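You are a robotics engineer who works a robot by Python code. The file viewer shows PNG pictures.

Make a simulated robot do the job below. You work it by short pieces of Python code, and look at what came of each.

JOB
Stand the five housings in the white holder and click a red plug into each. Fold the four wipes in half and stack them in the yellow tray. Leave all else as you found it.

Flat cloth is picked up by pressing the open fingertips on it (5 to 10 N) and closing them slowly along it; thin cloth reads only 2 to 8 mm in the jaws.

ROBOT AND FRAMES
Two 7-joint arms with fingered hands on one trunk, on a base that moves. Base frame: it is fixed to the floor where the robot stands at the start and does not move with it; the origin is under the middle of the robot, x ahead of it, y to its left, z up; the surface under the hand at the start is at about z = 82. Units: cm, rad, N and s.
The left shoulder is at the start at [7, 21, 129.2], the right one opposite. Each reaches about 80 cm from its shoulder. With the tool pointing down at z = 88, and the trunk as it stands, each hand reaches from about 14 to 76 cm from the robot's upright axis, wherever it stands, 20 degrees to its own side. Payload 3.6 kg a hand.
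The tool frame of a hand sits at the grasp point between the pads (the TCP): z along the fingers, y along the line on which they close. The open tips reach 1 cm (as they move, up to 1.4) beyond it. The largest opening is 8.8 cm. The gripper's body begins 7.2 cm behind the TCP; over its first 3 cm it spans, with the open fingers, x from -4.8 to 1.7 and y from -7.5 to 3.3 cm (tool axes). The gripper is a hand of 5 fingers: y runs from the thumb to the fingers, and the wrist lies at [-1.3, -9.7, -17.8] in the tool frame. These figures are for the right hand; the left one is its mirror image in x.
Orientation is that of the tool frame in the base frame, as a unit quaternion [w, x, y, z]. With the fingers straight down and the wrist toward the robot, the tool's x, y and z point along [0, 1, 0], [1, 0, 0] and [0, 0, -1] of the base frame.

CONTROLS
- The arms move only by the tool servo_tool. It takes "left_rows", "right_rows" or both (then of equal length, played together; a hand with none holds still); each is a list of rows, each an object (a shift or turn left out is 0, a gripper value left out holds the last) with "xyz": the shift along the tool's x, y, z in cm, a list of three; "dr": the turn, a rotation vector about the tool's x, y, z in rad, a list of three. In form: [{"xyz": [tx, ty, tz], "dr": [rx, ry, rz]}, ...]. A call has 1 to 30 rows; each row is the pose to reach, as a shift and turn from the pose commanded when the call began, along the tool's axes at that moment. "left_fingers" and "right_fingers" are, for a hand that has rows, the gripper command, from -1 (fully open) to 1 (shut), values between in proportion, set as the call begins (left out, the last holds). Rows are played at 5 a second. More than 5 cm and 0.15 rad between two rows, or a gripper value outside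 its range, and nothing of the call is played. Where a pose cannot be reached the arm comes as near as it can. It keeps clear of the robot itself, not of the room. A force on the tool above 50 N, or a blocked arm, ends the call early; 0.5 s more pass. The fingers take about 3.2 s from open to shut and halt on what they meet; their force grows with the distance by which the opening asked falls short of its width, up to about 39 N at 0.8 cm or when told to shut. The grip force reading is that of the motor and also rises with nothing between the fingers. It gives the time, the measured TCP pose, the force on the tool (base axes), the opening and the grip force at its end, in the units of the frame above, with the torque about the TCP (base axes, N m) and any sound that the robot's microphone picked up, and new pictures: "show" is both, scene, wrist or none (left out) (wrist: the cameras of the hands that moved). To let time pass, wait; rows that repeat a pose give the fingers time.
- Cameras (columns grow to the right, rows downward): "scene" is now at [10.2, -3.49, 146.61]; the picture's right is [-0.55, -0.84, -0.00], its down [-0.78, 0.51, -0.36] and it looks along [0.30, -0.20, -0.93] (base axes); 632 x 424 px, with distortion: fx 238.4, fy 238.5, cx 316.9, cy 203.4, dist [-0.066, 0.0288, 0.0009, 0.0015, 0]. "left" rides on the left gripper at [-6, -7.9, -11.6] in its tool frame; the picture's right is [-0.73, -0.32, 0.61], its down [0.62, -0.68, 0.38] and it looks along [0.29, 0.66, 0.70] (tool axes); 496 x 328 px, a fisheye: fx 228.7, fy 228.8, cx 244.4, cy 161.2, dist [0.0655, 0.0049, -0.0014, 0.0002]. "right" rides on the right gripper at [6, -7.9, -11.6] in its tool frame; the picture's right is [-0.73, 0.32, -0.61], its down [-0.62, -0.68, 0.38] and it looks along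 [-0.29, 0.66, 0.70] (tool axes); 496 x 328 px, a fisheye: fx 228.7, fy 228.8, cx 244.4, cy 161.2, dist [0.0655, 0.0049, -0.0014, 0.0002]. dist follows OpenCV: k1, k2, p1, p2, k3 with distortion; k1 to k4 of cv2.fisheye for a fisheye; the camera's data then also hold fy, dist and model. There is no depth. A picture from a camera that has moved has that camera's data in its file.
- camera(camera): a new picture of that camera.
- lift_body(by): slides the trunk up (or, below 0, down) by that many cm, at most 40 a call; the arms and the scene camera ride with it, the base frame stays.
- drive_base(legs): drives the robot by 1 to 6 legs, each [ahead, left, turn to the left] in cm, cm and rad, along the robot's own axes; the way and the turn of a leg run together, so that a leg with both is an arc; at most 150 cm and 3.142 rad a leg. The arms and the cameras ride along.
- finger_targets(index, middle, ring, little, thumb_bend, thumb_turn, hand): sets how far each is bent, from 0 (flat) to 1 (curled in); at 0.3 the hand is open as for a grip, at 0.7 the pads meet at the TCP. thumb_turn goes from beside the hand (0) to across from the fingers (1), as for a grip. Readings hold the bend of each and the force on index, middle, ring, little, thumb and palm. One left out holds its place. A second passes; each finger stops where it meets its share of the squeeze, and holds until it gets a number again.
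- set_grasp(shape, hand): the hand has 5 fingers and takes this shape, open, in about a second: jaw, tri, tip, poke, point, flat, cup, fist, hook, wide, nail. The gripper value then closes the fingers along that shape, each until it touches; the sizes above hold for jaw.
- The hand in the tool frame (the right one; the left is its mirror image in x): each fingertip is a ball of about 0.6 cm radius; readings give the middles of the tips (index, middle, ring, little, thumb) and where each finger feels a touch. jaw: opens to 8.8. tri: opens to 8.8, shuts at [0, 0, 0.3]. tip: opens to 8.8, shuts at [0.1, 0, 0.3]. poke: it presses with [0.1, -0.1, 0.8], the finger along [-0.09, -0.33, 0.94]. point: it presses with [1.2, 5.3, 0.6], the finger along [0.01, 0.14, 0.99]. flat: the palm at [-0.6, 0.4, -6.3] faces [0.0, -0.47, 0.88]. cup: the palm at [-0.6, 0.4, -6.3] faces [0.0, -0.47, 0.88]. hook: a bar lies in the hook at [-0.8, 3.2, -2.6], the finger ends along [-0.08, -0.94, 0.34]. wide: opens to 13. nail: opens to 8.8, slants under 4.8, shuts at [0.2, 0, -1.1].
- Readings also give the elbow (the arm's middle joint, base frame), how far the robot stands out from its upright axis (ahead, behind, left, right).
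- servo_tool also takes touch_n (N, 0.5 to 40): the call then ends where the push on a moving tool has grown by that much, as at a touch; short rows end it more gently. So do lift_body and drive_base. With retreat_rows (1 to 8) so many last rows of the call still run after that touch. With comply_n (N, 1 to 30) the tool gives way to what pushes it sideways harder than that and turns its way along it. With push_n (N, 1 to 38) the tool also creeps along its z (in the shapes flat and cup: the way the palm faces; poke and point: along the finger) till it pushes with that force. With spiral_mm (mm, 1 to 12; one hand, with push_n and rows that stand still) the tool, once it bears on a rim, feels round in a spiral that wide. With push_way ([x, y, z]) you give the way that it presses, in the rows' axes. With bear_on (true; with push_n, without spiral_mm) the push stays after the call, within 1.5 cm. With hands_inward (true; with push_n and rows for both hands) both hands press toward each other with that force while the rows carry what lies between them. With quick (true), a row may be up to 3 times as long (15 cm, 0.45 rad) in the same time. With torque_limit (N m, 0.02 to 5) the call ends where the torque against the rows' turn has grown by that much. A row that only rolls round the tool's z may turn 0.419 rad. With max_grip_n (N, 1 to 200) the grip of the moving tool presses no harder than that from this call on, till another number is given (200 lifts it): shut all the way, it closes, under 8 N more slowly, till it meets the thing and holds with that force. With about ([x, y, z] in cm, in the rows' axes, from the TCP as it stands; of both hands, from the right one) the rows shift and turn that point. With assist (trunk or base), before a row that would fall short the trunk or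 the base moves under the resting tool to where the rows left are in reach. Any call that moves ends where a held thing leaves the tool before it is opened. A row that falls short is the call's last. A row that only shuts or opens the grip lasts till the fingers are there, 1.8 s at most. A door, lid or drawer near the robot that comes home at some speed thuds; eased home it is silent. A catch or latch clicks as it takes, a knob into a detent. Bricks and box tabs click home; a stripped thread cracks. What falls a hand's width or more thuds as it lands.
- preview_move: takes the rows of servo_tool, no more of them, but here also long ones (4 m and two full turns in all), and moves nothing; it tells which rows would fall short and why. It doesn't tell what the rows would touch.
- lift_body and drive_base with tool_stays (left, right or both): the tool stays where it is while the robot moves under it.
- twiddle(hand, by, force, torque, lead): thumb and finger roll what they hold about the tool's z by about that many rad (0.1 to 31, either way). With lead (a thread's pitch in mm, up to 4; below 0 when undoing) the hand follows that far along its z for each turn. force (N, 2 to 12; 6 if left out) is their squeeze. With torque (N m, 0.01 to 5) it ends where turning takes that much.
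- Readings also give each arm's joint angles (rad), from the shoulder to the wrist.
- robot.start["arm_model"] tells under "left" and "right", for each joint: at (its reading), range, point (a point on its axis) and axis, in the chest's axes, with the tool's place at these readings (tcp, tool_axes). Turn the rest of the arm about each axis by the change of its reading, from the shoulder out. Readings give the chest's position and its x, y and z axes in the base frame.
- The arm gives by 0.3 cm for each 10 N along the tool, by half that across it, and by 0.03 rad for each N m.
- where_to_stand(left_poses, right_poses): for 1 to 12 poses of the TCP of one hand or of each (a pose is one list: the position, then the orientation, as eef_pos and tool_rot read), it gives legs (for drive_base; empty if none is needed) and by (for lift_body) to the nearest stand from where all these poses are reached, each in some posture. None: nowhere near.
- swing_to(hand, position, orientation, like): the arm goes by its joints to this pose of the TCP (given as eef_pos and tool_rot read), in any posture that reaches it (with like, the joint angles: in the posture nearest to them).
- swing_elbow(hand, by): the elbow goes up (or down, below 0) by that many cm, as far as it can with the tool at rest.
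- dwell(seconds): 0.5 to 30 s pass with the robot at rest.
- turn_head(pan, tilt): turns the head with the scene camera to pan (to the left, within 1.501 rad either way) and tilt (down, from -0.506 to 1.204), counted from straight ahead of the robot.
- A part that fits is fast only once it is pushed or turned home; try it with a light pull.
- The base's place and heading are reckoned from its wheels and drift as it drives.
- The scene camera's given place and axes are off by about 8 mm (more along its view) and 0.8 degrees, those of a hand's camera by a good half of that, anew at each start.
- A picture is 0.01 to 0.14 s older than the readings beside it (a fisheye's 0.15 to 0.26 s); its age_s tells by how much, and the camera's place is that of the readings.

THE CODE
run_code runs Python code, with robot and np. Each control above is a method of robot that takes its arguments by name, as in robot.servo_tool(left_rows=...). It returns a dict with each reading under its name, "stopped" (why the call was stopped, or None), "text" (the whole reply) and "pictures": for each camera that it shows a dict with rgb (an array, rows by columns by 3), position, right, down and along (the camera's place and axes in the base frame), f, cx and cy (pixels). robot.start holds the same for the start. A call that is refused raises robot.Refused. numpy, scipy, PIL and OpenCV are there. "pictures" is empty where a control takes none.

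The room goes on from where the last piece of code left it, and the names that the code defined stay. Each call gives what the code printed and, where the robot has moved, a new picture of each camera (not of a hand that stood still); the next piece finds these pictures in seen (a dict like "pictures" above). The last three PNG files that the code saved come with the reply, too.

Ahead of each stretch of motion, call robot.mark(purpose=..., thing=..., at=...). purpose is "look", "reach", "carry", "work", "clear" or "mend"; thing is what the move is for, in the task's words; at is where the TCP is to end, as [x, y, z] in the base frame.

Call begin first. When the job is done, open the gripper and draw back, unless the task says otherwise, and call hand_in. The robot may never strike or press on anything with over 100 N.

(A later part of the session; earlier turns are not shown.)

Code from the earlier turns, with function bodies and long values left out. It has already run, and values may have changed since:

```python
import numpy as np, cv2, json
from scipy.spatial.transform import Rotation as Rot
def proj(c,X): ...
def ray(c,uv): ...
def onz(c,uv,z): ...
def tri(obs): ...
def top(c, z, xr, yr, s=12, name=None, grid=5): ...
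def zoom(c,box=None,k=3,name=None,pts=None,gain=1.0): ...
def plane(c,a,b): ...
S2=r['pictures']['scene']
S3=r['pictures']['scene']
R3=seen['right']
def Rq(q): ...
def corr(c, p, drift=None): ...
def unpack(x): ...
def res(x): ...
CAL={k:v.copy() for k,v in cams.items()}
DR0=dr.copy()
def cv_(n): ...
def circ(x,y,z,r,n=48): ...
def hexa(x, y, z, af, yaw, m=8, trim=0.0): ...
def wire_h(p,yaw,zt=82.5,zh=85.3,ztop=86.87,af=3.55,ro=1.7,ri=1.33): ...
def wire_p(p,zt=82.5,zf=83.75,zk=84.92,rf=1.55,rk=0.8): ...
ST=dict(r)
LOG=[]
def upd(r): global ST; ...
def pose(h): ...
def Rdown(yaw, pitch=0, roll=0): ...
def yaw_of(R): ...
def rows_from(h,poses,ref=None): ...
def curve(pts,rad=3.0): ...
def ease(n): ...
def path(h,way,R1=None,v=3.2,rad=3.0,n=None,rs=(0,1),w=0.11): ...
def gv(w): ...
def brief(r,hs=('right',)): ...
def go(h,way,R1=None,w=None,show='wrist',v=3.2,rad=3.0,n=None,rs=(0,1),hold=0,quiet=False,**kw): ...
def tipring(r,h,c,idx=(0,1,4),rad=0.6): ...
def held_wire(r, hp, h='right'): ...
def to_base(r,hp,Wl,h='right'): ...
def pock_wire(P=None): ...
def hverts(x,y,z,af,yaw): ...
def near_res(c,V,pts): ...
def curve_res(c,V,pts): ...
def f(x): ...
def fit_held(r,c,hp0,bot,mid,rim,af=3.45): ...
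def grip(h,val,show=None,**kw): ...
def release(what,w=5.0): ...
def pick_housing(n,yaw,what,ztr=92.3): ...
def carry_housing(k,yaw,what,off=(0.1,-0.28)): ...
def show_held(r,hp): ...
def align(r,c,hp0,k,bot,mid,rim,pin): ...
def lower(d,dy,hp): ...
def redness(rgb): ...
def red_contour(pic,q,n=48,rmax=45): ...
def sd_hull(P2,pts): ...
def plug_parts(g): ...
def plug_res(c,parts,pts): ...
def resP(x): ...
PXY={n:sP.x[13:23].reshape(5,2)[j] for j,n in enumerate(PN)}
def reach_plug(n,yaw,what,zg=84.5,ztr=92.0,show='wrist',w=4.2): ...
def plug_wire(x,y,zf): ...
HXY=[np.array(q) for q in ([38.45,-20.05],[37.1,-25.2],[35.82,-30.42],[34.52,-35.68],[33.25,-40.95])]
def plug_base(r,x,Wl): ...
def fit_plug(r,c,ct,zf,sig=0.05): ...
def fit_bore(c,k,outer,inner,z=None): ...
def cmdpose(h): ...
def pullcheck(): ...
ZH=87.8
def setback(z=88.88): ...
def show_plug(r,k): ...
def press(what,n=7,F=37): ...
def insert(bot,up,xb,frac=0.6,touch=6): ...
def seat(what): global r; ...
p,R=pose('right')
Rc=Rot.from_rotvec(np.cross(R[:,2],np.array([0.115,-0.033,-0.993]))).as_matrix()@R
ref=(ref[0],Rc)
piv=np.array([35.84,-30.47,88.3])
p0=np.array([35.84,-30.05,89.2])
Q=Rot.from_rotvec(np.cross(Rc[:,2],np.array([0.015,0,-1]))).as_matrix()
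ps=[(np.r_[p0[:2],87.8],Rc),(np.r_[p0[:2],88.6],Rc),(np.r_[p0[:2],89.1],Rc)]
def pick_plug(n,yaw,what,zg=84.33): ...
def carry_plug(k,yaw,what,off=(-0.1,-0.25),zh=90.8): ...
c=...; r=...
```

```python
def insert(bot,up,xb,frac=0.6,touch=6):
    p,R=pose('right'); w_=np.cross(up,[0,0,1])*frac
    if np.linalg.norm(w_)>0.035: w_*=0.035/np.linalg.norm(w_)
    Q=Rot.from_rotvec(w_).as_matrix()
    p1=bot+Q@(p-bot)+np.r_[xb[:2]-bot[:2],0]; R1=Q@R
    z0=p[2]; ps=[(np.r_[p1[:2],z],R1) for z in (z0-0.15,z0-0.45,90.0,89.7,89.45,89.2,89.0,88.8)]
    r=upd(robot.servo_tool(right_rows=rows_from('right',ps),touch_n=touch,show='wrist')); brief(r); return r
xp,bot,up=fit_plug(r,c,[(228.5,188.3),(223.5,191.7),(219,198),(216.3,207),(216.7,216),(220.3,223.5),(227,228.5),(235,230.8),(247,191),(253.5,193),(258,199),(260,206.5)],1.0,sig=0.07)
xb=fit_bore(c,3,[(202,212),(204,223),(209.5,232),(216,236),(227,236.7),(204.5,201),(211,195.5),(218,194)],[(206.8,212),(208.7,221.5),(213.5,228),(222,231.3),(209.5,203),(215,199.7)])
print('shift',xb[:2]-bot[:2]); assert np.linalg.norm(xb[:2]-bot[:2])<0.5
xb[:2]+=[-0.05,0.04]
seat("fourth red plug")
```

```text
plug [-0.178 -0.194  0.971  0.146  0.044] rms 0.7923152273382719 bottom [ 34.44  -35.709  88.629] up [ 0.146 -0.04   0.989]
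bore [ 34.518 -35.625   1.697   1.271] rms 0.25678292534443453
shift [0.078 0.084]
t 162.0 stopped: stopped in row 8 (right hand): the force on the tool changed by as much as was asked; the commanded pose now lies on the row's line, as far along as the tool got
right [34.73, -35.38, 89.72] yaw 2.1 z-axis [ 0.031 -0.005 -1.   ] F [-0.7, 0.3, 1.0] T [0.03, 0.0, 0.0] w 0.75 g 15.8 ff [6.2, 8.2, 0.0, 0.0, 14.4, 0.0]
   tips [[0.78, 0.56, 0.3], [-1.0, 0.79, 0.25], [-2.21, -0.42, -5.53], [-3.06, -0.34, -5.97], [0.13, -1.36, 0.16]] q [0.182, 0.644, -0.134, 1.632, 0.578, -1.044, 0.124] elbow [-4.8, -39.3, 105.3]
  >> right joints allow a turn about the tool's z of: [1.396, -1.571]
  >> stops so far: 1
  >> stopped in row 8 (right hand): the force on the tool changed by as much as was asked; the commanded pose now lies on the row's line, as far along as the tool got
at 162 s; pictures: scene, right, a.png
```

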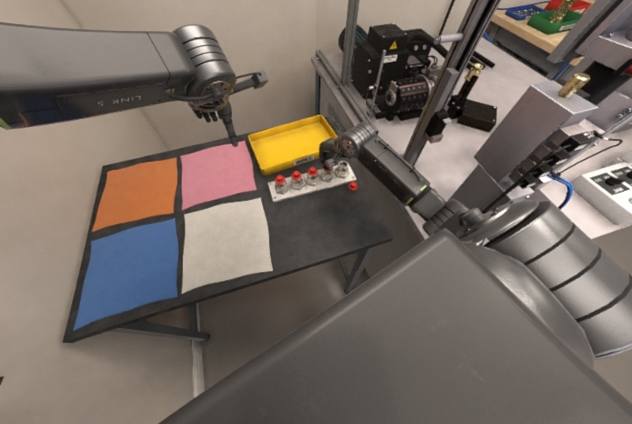

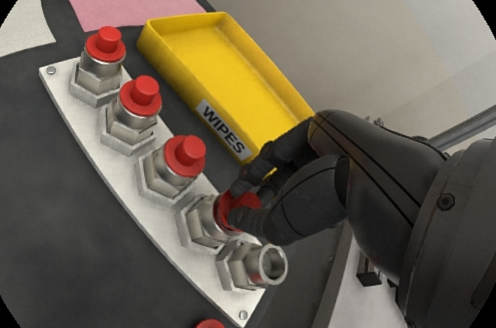

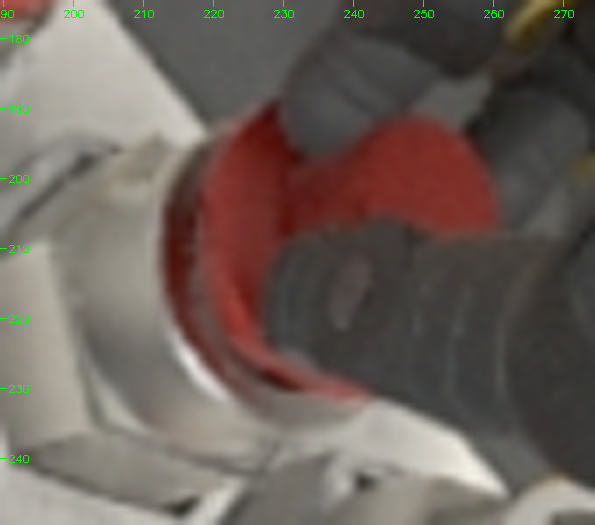

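```python
r=press("fourth red plug, click it home",n=4,F=18); zoom(r['pictures']['right'],(190,175,275,250),8,'a.png',gain=1.5)
if r['right_eef_pos'][2]<89.38:
    r=press("fourth red plug, click it home",n=6); zoom(r['pictures']['right'],(190,175,275,250),8,'b.png',gain=1.4)
    if 'snap' in r['text']: r,zs=pullcheck(); zoom(r['pictures']['right'],(190,175,275,250),8,'c.png',gain=1.4)
```

```text
t 163.1 stopped: None
right [34.77, -35.41, 89.24] yaw 2.1 z-axis [ 0.038 -0.006 -0.999] F [-1.6, 0.8, 14.5] T [0.0, -0.01, 0.0] w 0.76 g 16.4 ff [7.9, 12.5, 0.0, 0.0, 19.0, 0.1]
   tips [[0.78, 0.56, 0.3], [-0.88, 0.95, 0.27], [-2.21, -0.42, -5.53], [-3.06, -0.34, -5.97], [-0.07, -1.31, 0.31]] q [0.182, 0.637, -0.138, 1.607, 0.572, -1.019, 0.115] elbow [-4.8, -39.1, 105.2]
  >> right joints allow a turn about the tool's z of: [1.571, -1.571]
  >> stops so far: 1
t 164.4 stopped: None
right [34.79, -35.44, 88.73] yaw 2.0 z-axis [ 0.038 -0.009 -0.999] F [-3.6, -2.0, 35.6] T [0.04, 0.4, -0.04] w 0.82 g 16.1 ff [9.8, 14.7, 0.0, 0.0, 36.5, 0.0]
   tips [[0.85, 0.46, 0.21], [-0.61, 0.93, 0.32], [-2.21, -0.42, -5.53], [-3.06, -0.34, -5.97], [-0.03, -1.41, 0.15]] q [0.194, 0.63, -0.148, 1.574, 0.572, -1.002, 0.105] elbow [-4.5, -38.8, 105.2]
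  >> right joints allow a turn about the tool's z of: [2.443, -1.571]
  >> heard: snap
  >> stops so far: 1
cmd [ 34.805 -35.423  86.873] meas [ 34.79 -35.44  88.73]
t 166.0 stopped: None
right [34.77, -35.47, 89.32] yaw 2.0 z-axis [ 0.033 -0.009 -0.999] F [-0.2, -0.6, -3.3] T [0.05, -0.01, -0.01] w 0.74 g 16.2 ff [9.3, 11.9, 0.0, 0.0, 14.3, 0.0]
   tips [[0.88, 0.53, 0.2], [-0.66, 0.93, 0.37], [-2.21, -0.42, -5.53], [-3.06, -0.34, -5.97], [0.01, -1.37, 0.17]] q [0.178, 0.642, -0.136, 1.625, 0.569, -1.033, 0.126] elbow [-4.9, -39.2, 105.3]
  >> right joints allow a turn about the tool's z of: [1.396, -1.571]
  >> stops so far: 1
at 166 s; pictures: scene, right, a.png, b.png, c.png
```

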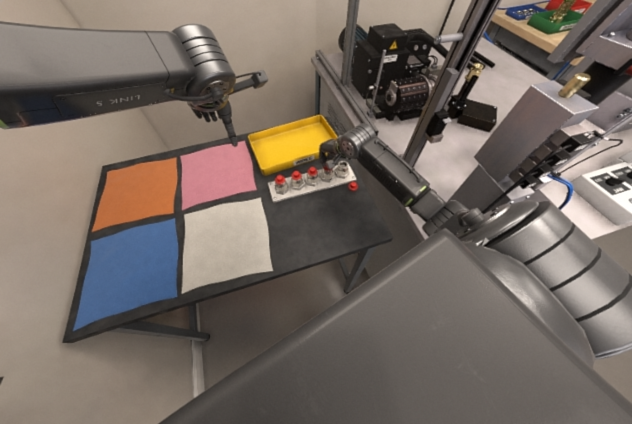

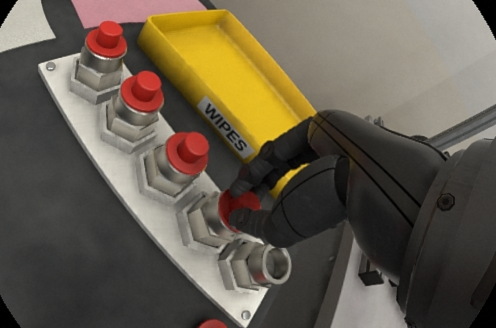

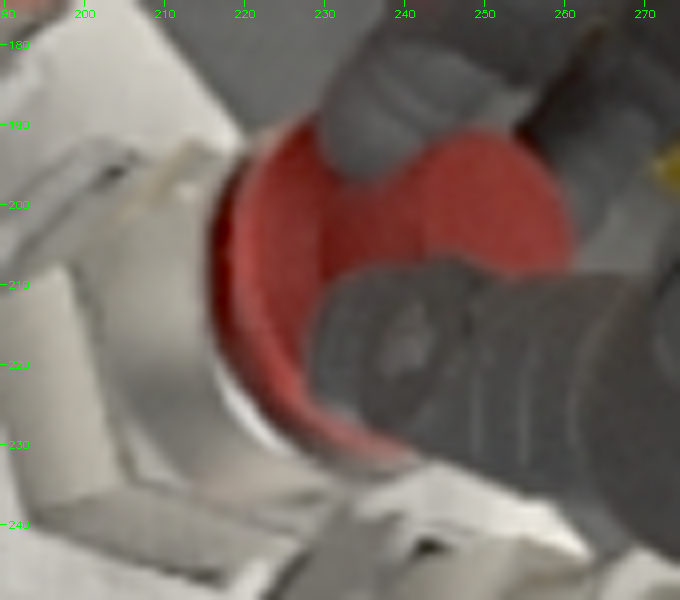

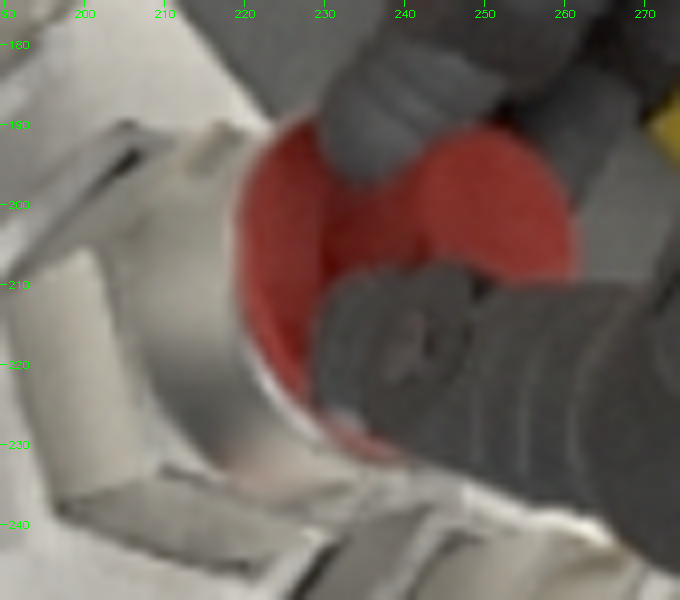

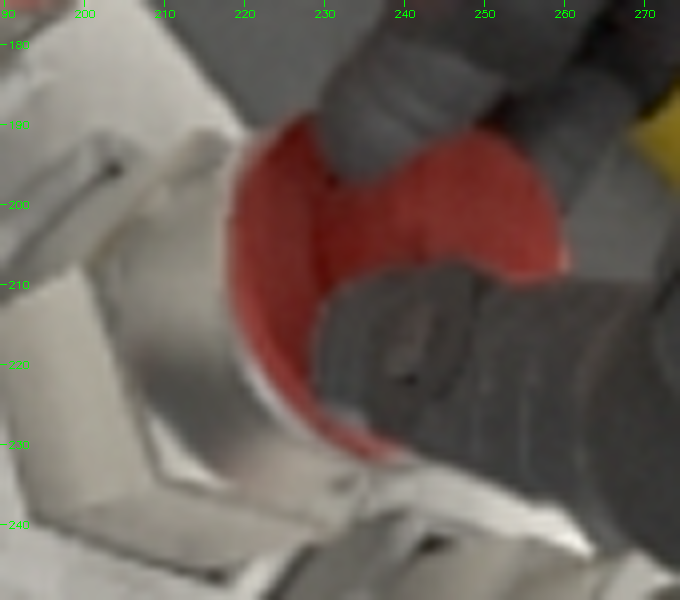

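```python
setback(88.86); release("fourth red plug",3.4)
robot.mark(purpose="reach",thing="fifth red plug, elbow kept in",at=[26.6,-40.9,84.3])
r=upd(robot.swing_elbow(hand='right',by=-3)); brief(r); print(r['stands out'])
r=pick_plug('PE',-30,"fifth red plug")
if 0.4<r['right_gripper_width']<1.6 and r['right_elbow'][1]>-39:
    r=carry_plug(4,-12,"fifth red plug to its housing"); c=show_plug(r,4)
```

```text
set [34.78, -35.49, 88.93] [-1.1, -0.5, -1.8]
opened 3.37 [-0.2, -0.4, -0.5]
t 169.6 stopped: None
right [34.79, -35.49, 88.94] yaw 2.0 z-axis [ 0.034 -0.008 -0.999] F [-0.1, -0.5, -0.7] T [0.07, -0.06, 0.02] w 3.37 g 0.0 ff [0.0, 0.0, 0.0, 0.1, 0.1, 0.1]
   tips [[0.71, 2.19, 0.27], [-0.67, 2.31, 0.45], [-2.1, -0.53, -4.71], [-3.07, -0.72, -5.11], [-0.01, -2.4, 0.17]] q [0.169, 0.449, 0.058, 1.611, 0.482, -1.121, -0.077] elbow [-4.6, -34.6, 102.5]
  >> stops so far: 1
[62.0, 27.0, 27.0, 42.0]
t 174.7 stopped: None
right [26.68, -40.8, 84.35] yaw -30.1 z-axis [-0.002 -0.001 -1.   ] F [-0.4, -0.4, -0.1] T [0.03, -0.06, 0.03] w 0.89 g 11.3 ff [4.7, 7.2, 0.0, 0.0, 11.1, 0.1]
   tips [[0.76, 0.79, 0.37], [-0.72, 0.93, 0.36], [-2.09, -0.56, -5.36], [-2.99, -0.6, -5.83], [0.14, -1.36, 0.22]] q [-0.065, 0.307, 0.236, 1.742, 0.084, -1.136, 0.387] elbow [-11.2, -31.1, 100.0]
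  >> right joints allow a turn about the tool's z of: [1.222, -2.094]
  >> stops so far: 1
[62.0, 27.0, 27.0, 46.0]
t 176.9 stopped: None
right [33.54, -40.9, 90.83] yaw -11.9 z-axis [-0.009 -0.002 -1.   ] F [-0.6, -0.2, -0.4] T [0.02, -0.07, 0.02] w 0.8 g 10.9 ff [4.5, 6.9, 0.0, 0.0, 10.4, 0.0]
   tips [[0.72, 0.78, 0.33], [-0.78, 0.91, 0.31], [-2.11, -0.43, -5.45], [-3.06, -0.48, -6.01], [0.03, -1.51, 0.17]] q [0.169, 0.475, 0.152, 1.632, 0.387, -1.225, 0.098] elbow [-4.7, -35.5, 103.0]
  >> right joints allow a turn about the tool's z of: [2.269, -1.571]
  >> stops so far: 1
[62.0, 27.0, 27.0, 46.0]
at 177 s; pictures: scene, right, a.png
```

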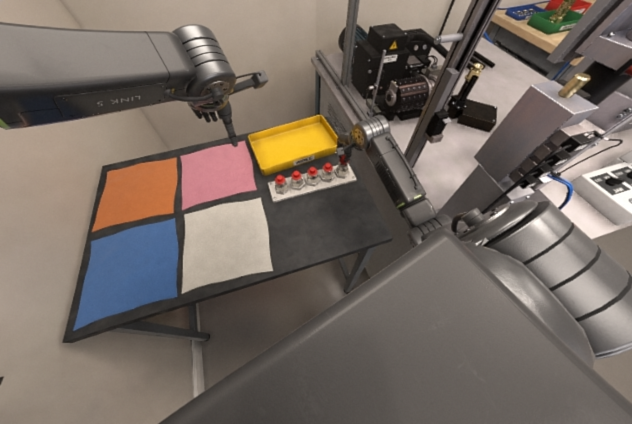

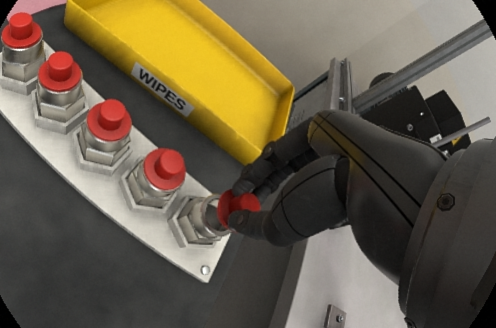

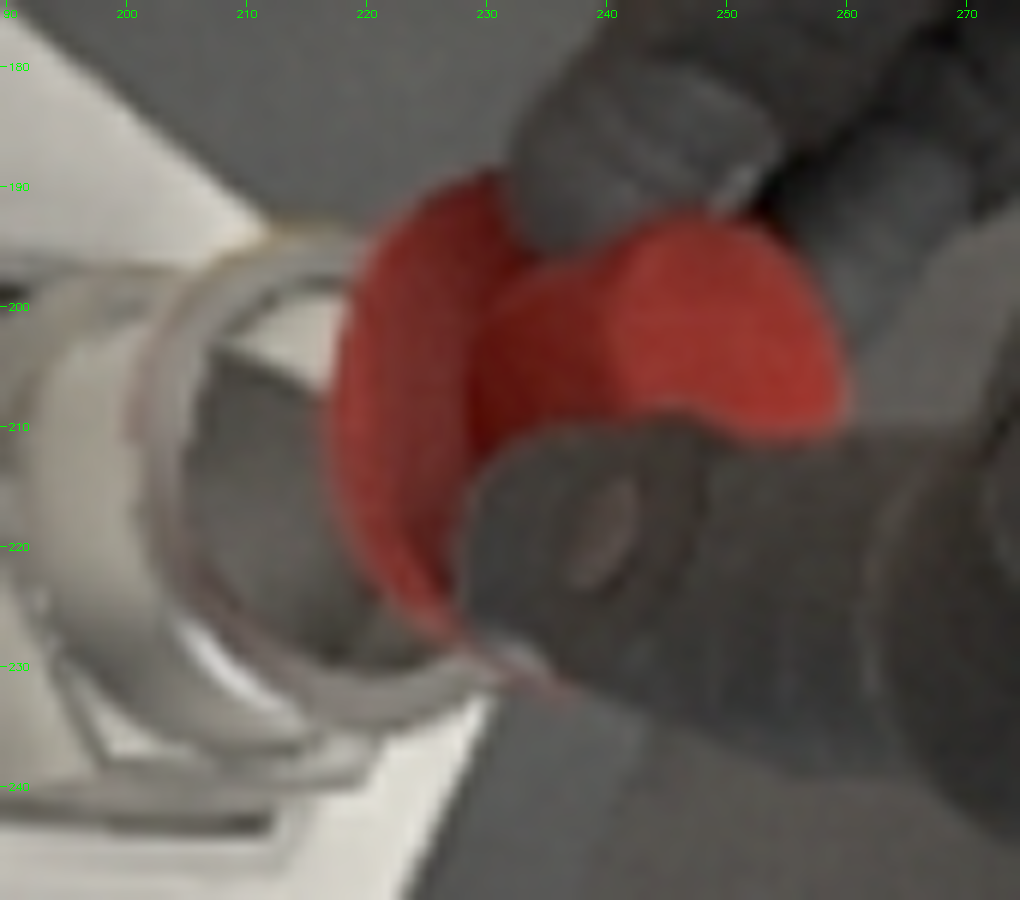

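```python
xp,bot,up=fit_plug(r,c,[(230.5,188.7),(224.5,191.5),(219.3,198),(216.5,207),(217,216),(220.5,223.7),(227,229),(235,232.3),(247,192),(253.5,194),(258,200),(260.3,207.5)],1.0,sig=0.07)
xb=fit_bore(c,4,[(200,210),(201.8,221),(207,230.5),(214,235.3),(222,236),(228,233),(202.5,200),(209,194),(217,192.7)],[(204.8,211),(206.5,220.5),(211.5,227.5),(220,230.8),(207.5,202),(213,198)])
print('shift',xb[:2]-bot[:2]); assert np.linalg.norm(xb[:2]-bot[:2])<0.5
xb[:2]+=[-0.05,0.04]
r=insert(bot,up,xb); zoom(r['pictures']['right'],(190,175,275,250),8,'a.png',gain=1.4)
if r['right_eef_pos'][2]<89.74:
    if r['right_eef_pos'][2]>89.6: r=press("fifth red plug, click it home",n=4,F=18)
    if r['right_eef_pos'][2]<=89.6 and (r['right_contact_force'][2]<8 or r['right_eef_pos'][2]<89.38):
        r=press("fifth red plug, click it home",n=7); zoom(r['pictures']['right'],(190,175,275,250),8,'b.png',gain=1.4)
        if 'snap' in r['text']: r,zs=pullcheck(); zoom(r['pictures']['right'],(190,175,275,250),8,'c.png',gain=1.4)
```

```text
plug [-0.21  -0.256  0.964  0.045  0.022] rms 0.582524213586541 bottom [ 33.184 -41.023  88.748] up [ 0.048 -0.029  0.998]
bore [ 33.282 -40.759   1.692   1.278] rms 0.41244061186626413
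shift [0.098 0.264]
t 178.7 stopped: stopped in row 6 (right hand): the force on the tool changed by as much as was asked; the commanded pose now lies on the row's line, as far along as the tool got
right [33.55, -40.62, 89.79] yaw -11.9 z-axis [ 0.028 -0.021 -0.999] F [-1.0, 0.1, 1.0] T [0.01, -0.06, 0.01] w 0.89 g 16.2 ff [5.2, 7.9, 0.0, 0.1, 15.1, 0.0]
   tips [[0.77, 0.6, 0.27], [-0.95, 0.83, 0.26], [-2.11, -0.43, -5.45], [-3.06, -0.48, -6.01], [-0.11, -1.41, 0.2]] q [0.14, 0.456, 0.148, 1.635, 0.354, -1.157, 0.103] elbow [-5.5, -35.0, 102.5]
  >> right joints allow a turn about the tool's z of: [2.269, -1.571]
  >> stops so far: 1
  >> stopped in row 6 (right hand): the force on the tool changed by as much as was asked; the commanded pose now lies on the row's line, as far along as the tool got
at 179 s; pictures: scene, right, a.png
```

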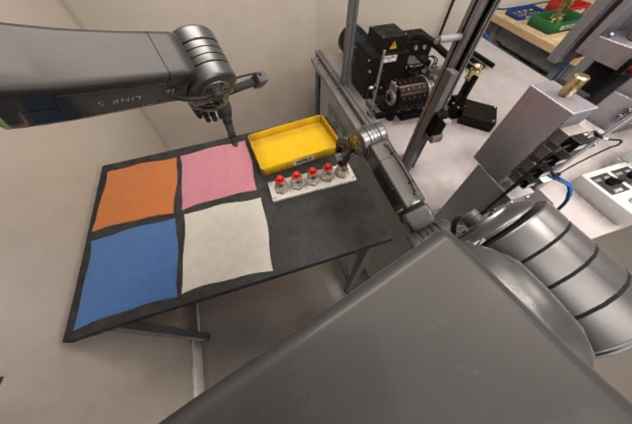

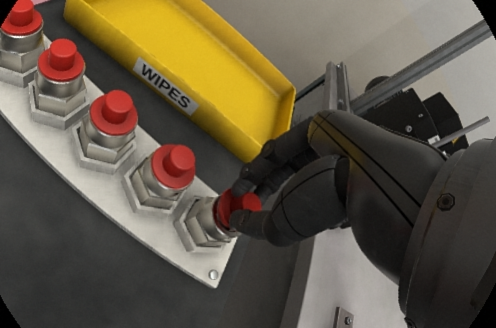

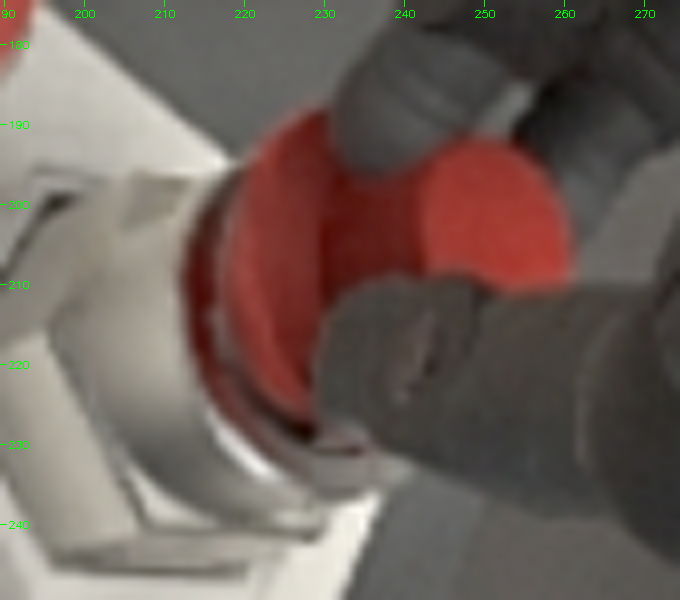

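```python
q=robot.camera(camera='right'); c=corr(q['pictures']['right'],CAL['right'])
xp,bot,up=fit_plug(ST,c,[(230,187.7),(224.5,190.7),(219.7,197.5),(217,206),(217.7,215),(221,222.3),(227,227.7),(248,191.7),(254.5,193.8),(259,200),(261.2,207.5)],1.0,sig=0.07)
xb=fit_bore(c,4,[(212,211),(213.5,221),(218.5,230.5),(225,235.5),(232,237),(214,200),(219,194.5)],[(217,214),(220,223),(225,229),(231,231.3)])
print('shift',xb[:2]-bot[:2])
zoom(c,(190,175,275,250),12,'a.png',pts=proj(c,np.vstack([circ(*xb[:2],ZH,xb[2]),circ(*xb[:2],ZH,xb[3]),plug_base(ST,xp,plug_wire(0,0,0))])),gain=1.6)
```

```text
plug [-0.222 -0.169  0.917  0.005  0.046] rms 0.6349768532326368 bottom [ 33.4   -40.794  87.75 ] up [-0.032 -0.025  0.999]
bore [ 33.279 -40.987   1.703   1.271] rms 0.2745839902049151
shift [-0.121 -0.194]
at 179 s; pictures: a.png
```

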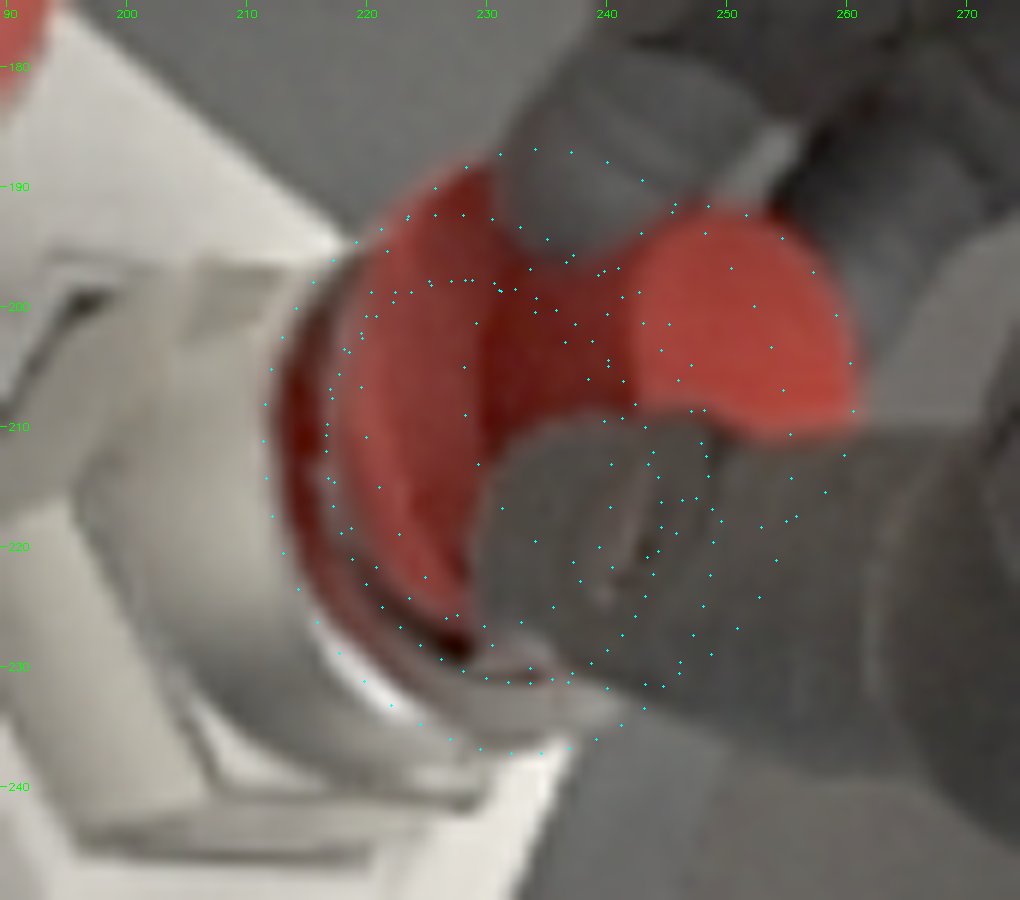

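```python
ref=cmdpose('right'); p,R=pose('right'); print(ref[0],p)
robot.mark(purpose="work",thing="fifth red plug into the bore",at=[33.43,-40.8,88.8])
p1=p+np.array([-0.11,-0.16,0])
ps=[(np.r_[p1[:2],z],R) for z in (89.95,89.9,89.65,89.4,89.2,89.0,88.8)]
r=upd(robot.servo_tool(right_rows=rows_from('right',ps,ref),touch_n=6,show='wrist')); brief(r)
zoom(r['pictures']['right'],(190,175,275,250),8,'a.png',gain=1.4)
if r['right_eef_pos'][2]<89.74:
    if r['right_eef_pos'][2]>89.6: r=press("fifth red plug, click it home",n=4,F=18)
    if r['right_eef_pos'][2]<=89.6 and (r['right_contact_force'][2]<8 or r['right_eef_pos'][2]<89.38):
        r=press("fifth red plug, click it home",n=7); zoom(r['pictures']['right'],(190,175,275,250),8,'b.png',gain=1.4)
        if 'snap' in r['text']: r,zs=pullcheck(); zoom(r['pictures']['right'],(190,175,275,250),8,'c.png',gain=1.4)
```

```text
[ 33.519 -40.514  89.764] [ 33.55 -40.62  89.79]
t 180.6 stopped: stopped in row 7 (right hand): the force on the tool changed by as much as was asked; the commanded pose now lies on the row's line, as far along as the tool got
right [33.47, -40.8, 89.47] yaw -11.9 z-axis [ 0.027 -0.024 -0.999] F [-0.5, 0.2, -2.6] T [0.01, -0.03, -0.03] w 0.84 g 16.9 ff [10.1, 14.2, 0.0, 0.1, 15.4, 0.0]
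   tips [[0.8, 0.65, 0.35], [-0.48, 0.88, 0.26], [-2.11, -0.43, -5.45], [-3.06, -0.48, -6.01], [-0.02, -1.59, 0.23]] q [0.134, 0.457, 0.15, 1.628, 0.356, -1.147, 0.099] elbow [-5.6, -35.0, 102.5]
  >> right joints allow a turn about the tool's z of: [2.269, -1.571]
  >> stops so far: 1
  >> stopped in row 7 (right hand): the force on the tool changed by as much as was asked; the commanded pose now lies on the row's line, as far along as the tool got
t 182.6 stopped: None
right [33.52, -40.65, 88.68] yaw -11.9 z-axis [ 0.033 -0.025 -0.999] F [-0.2, 1.7, 35.1] T [0.03, 0.18, -0.03] w 1.04 g 4.7 ff [15.8, 8.0, 0.0, 0.0, 21.8, 0.0]
   tips [[0.8, 0.65, 0.35], [-0.8, 0.97, 0.27], [-2.12, -0.52, -5.29], [-3.05, -0.67, -5.8], [-0.1, -1.63, 0.13]] q [0.145, 0.45, 0.141, 1.578, 0.354, -1.105, 0.089] elbow [-5.3, -34.8, 102.4]
  >> right joints allow a turn about the tool's z of: [2.269, -1.571]
  >> heard: snap
  >> stops so far: 1
cmd [ 33.421 -40.81   86.824] meas [ 33.52 -40.65  88.68]
t 184.3 stopped: None
right [33.49, -40.76, 89.29] yaw -11.9 z-axis [ 0.028 -0.021 -0.999] F [-0.3, -0.1, -3.5] T [-0.01, -0.09, -0.03] w 0.81 g 15.8 ff [6.4, 9.3, 0.0, 0.0, 14.6, 0.0]
   tips [[0.76, 0.48, 0.24], [-0.81, 1.03, 0.32], [-2.12, -0.37, -5.56], [-3.14, -0.46, -5.92], [0.04, -1.44, 0.29]] q [0.133, 0.456, 0.148, 1.625, 0.36, -1.141, 0.099] elbow [-5.6, -35.0, 102.49]
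  >> right joints allow a turn about the tool's z of: [2.269, -1.571]
  >> stops so far: 1
at 184 s; pictures: scene, right, a.png, b.png, c.png
```

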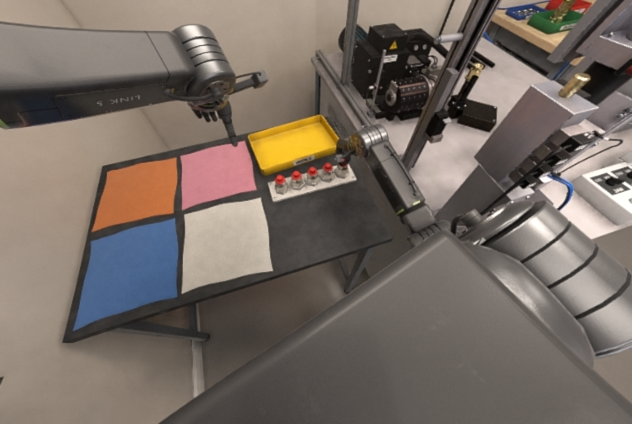

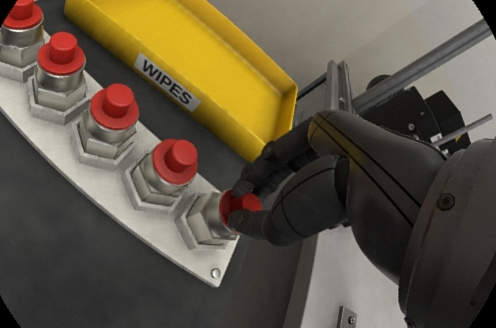

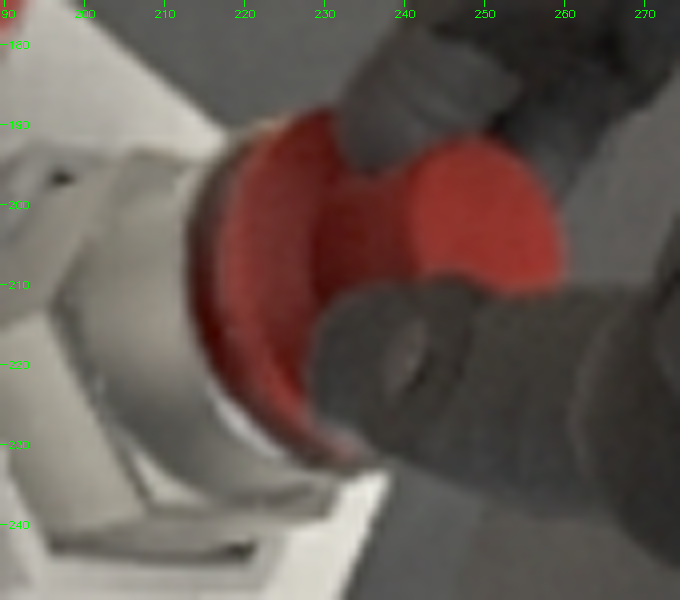

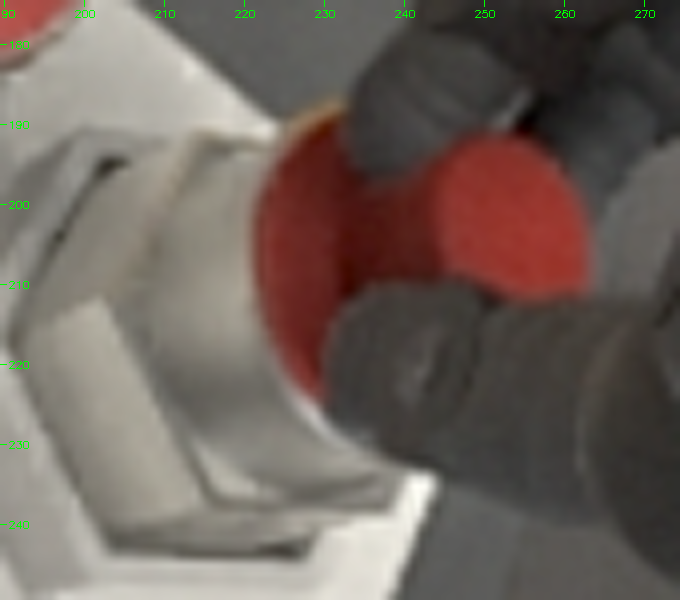

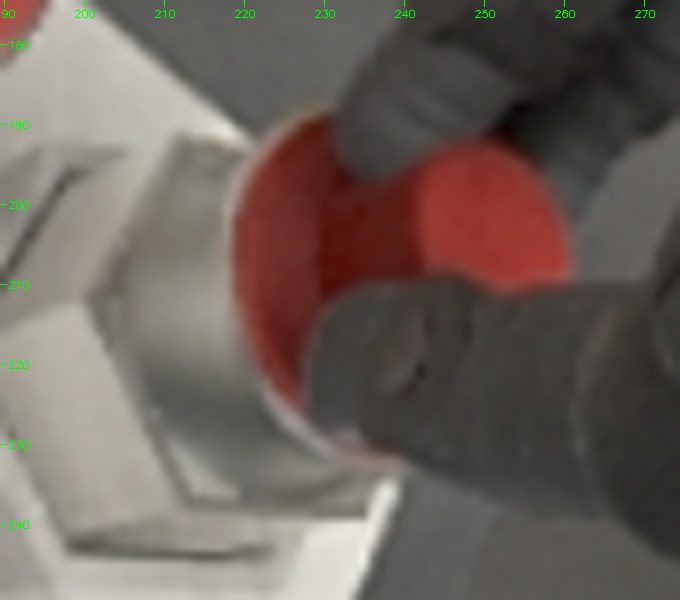

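```python
setback(88.82); release("fifth red plug",3.6)
p,R=pose('right')
robot.mark(purpose="clear",thing="fifth red plug",at=[35.0,-36.0,97.0])
r=go('right',[[p[0],p[1],94],[35,-36,97]],Rdown(-10,pitch=12),w=6.0,rad=2.5,rs=(0.3,1),hold=1); print(r['stands out'])
S6=robot.camera(camera='scene')['pictures']['scene']; R6=r['pictures']['right']
zoom(R6,(0,60,300,328),4,'a.png',gain=1.2)
top(corr(S3,CAL['scene']),82.7,(5,90),(-55,52),11,'b.png')
top(corr(S2,CAL['scene'],DR0),82.7,(5,90),(-55,52),11,'c.png')
```

```text
set [33.51, -40.74, 88.83] [0.0, -0.1, -1.7]
opened 3.54 [-0.3, -0.1, -0.1]
t 188.7 stopped: None
right [34.98, -35.96, 97.0] yaw -9.8 z-axis [ 0.203 -0.034 -0.979] F [0.1, -0.6, -0.9] T [0.07, -0.07, 0.05] w 5.94 g 0.0 ff [0.0, 0.1, 0.0, 0.0, 0.1, 0.1]
   tips [[0.75, 3.68, 0.42], [-0.71, 3.61, 0.28], [-2.03, -0.67, -4.63], [-3.09, -0.76, -5.25], [-0.03, -3.7, 0.2]] q [0.127, 0.417, 0.134, 1.881, 0.293, -1.19, 0.175] elbow [-5.7, -33.9, 101.9]
  >> right joints allow a turn about the tool's z of: [1.047, -2.967]
  >> stops so far: 1
[62.0, 27.0, 27.0, 41.0]
at 189 s; pictures: scene, right, a.png, b.png, c.png
```

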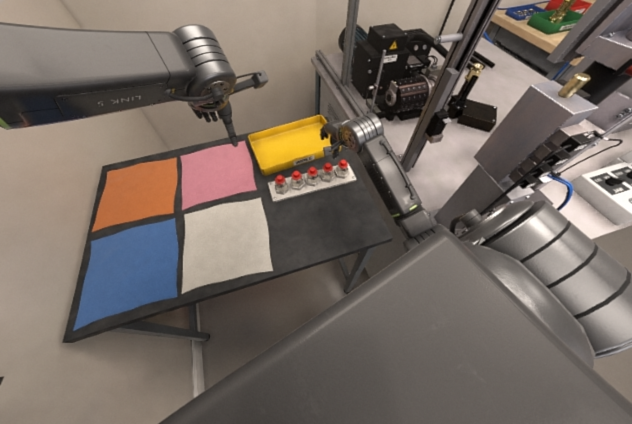

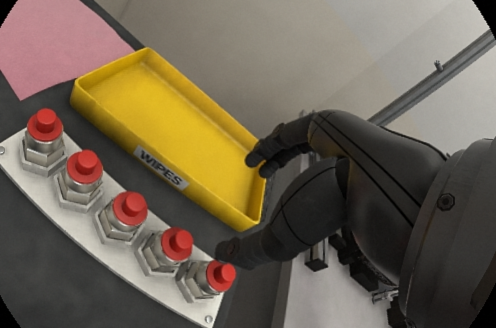

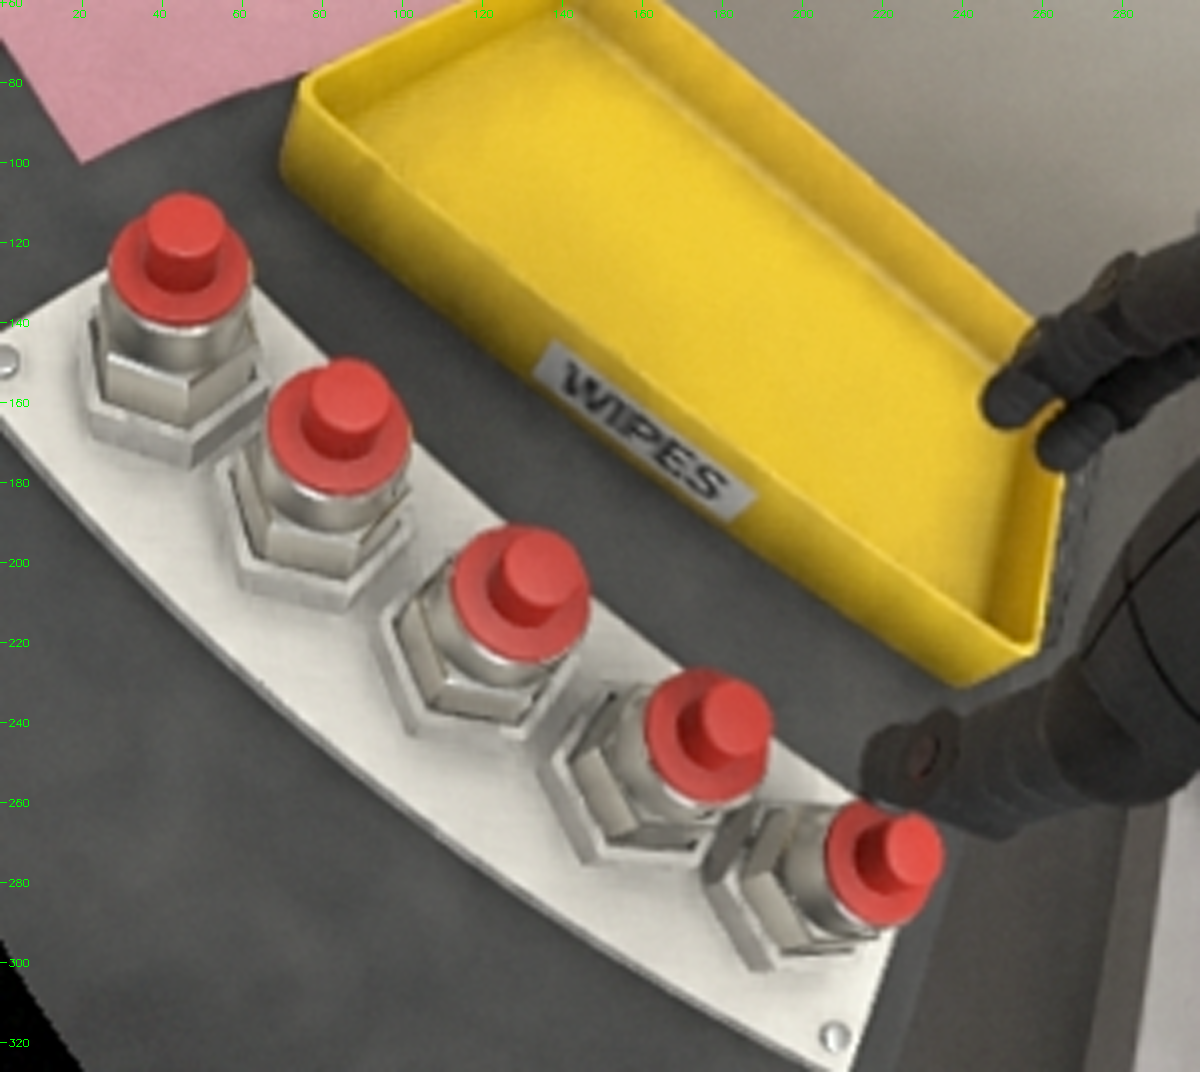

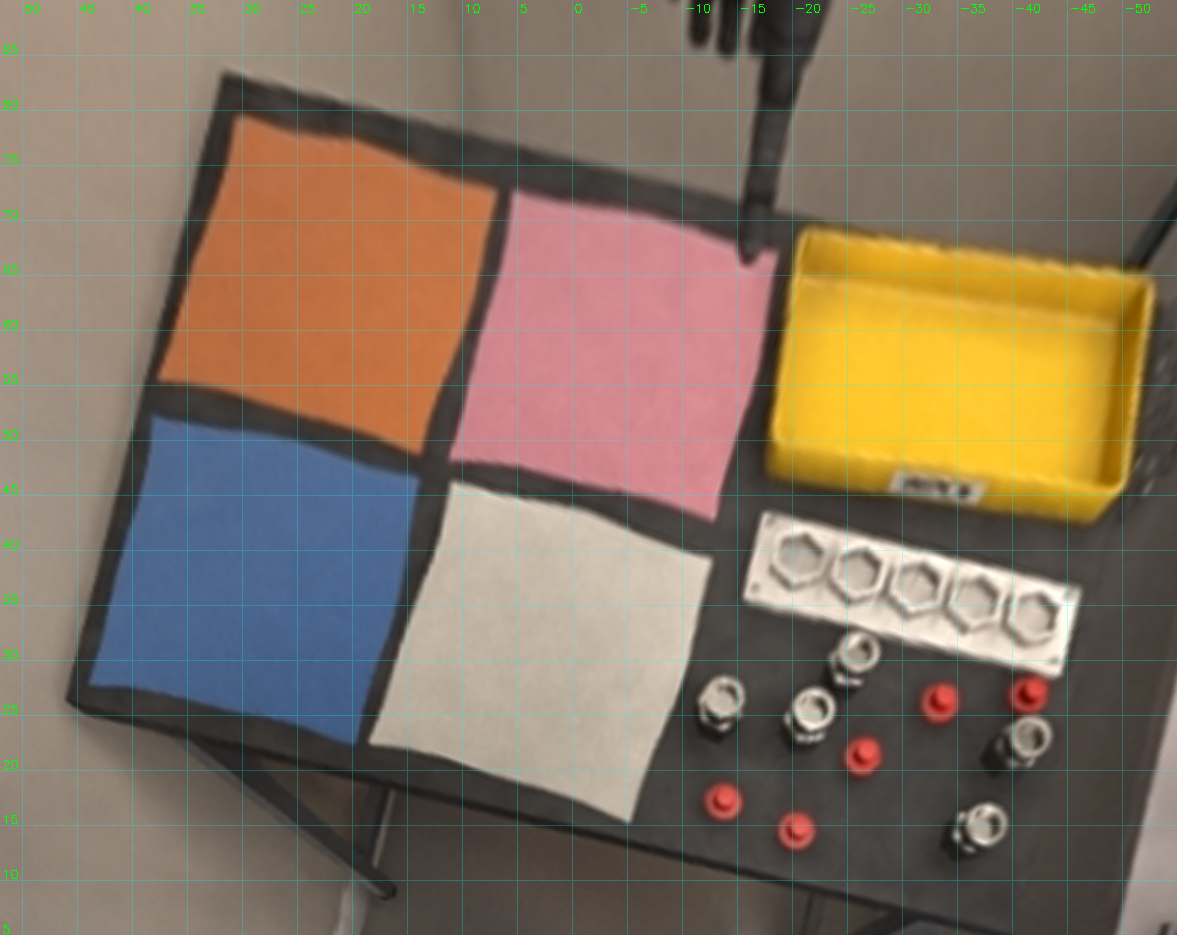

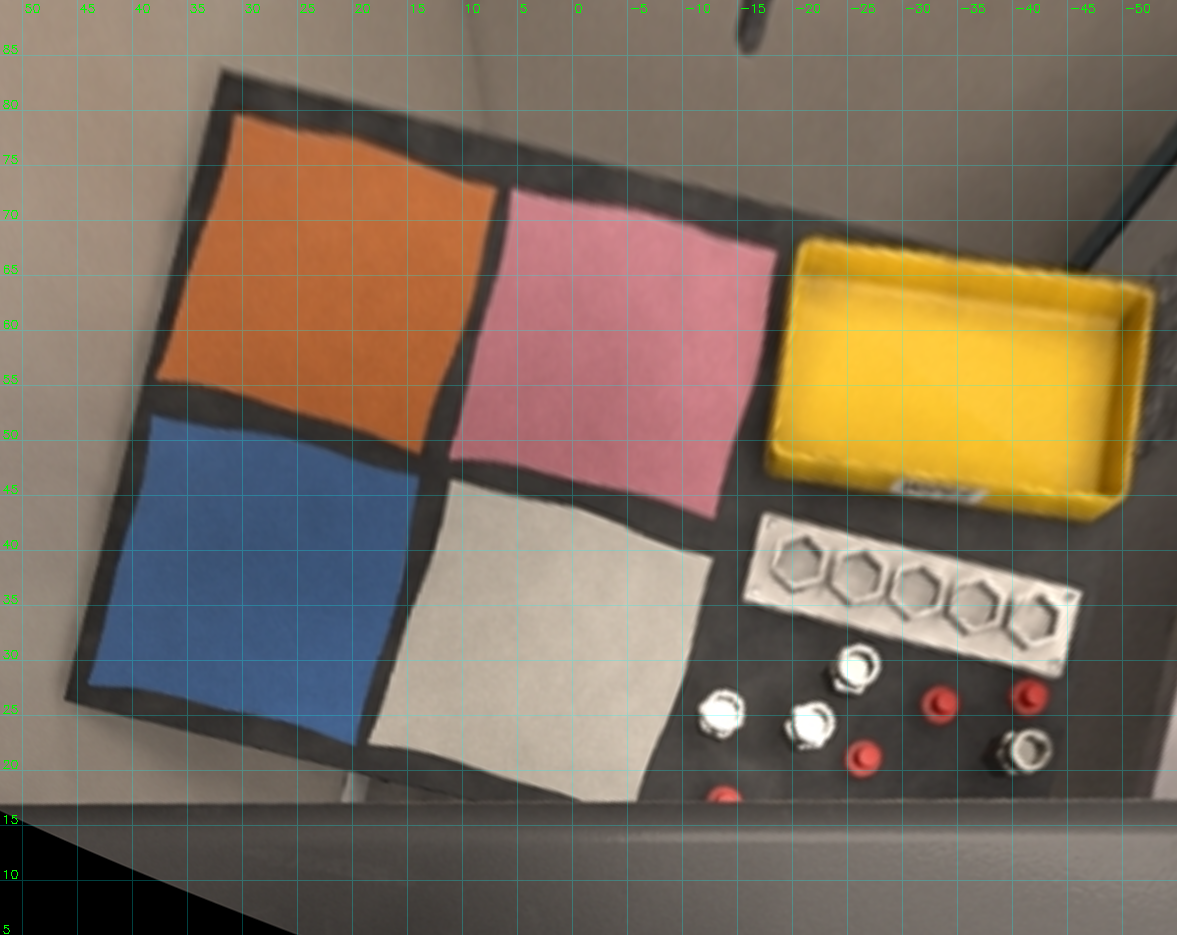

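```python
zoom(S3,(90,220,430,380),3.5,'a.png',gain=1.8)
k=[l for l in LOG if l['clock']>70 and l['clock']<71.5 and 'right' in l.get('pictures',{})][0]; RB=k['pictures']['right']
zoom(RB,(0,0,300,328),3,'b.png',gain=2.0)
zoom(R3,(0,100,220,328),4,'c.png',gain=2.0)
c3=corr(S3,CAL['scene'])
print(onz(c3,[(220,301),(358,284)],0))
```

```text
[[ 28.523  42.506   0.   ]
 [  9.222 -37.341   0.   ]]
at 189 s; pictures: a.png, b.png, c.png
```

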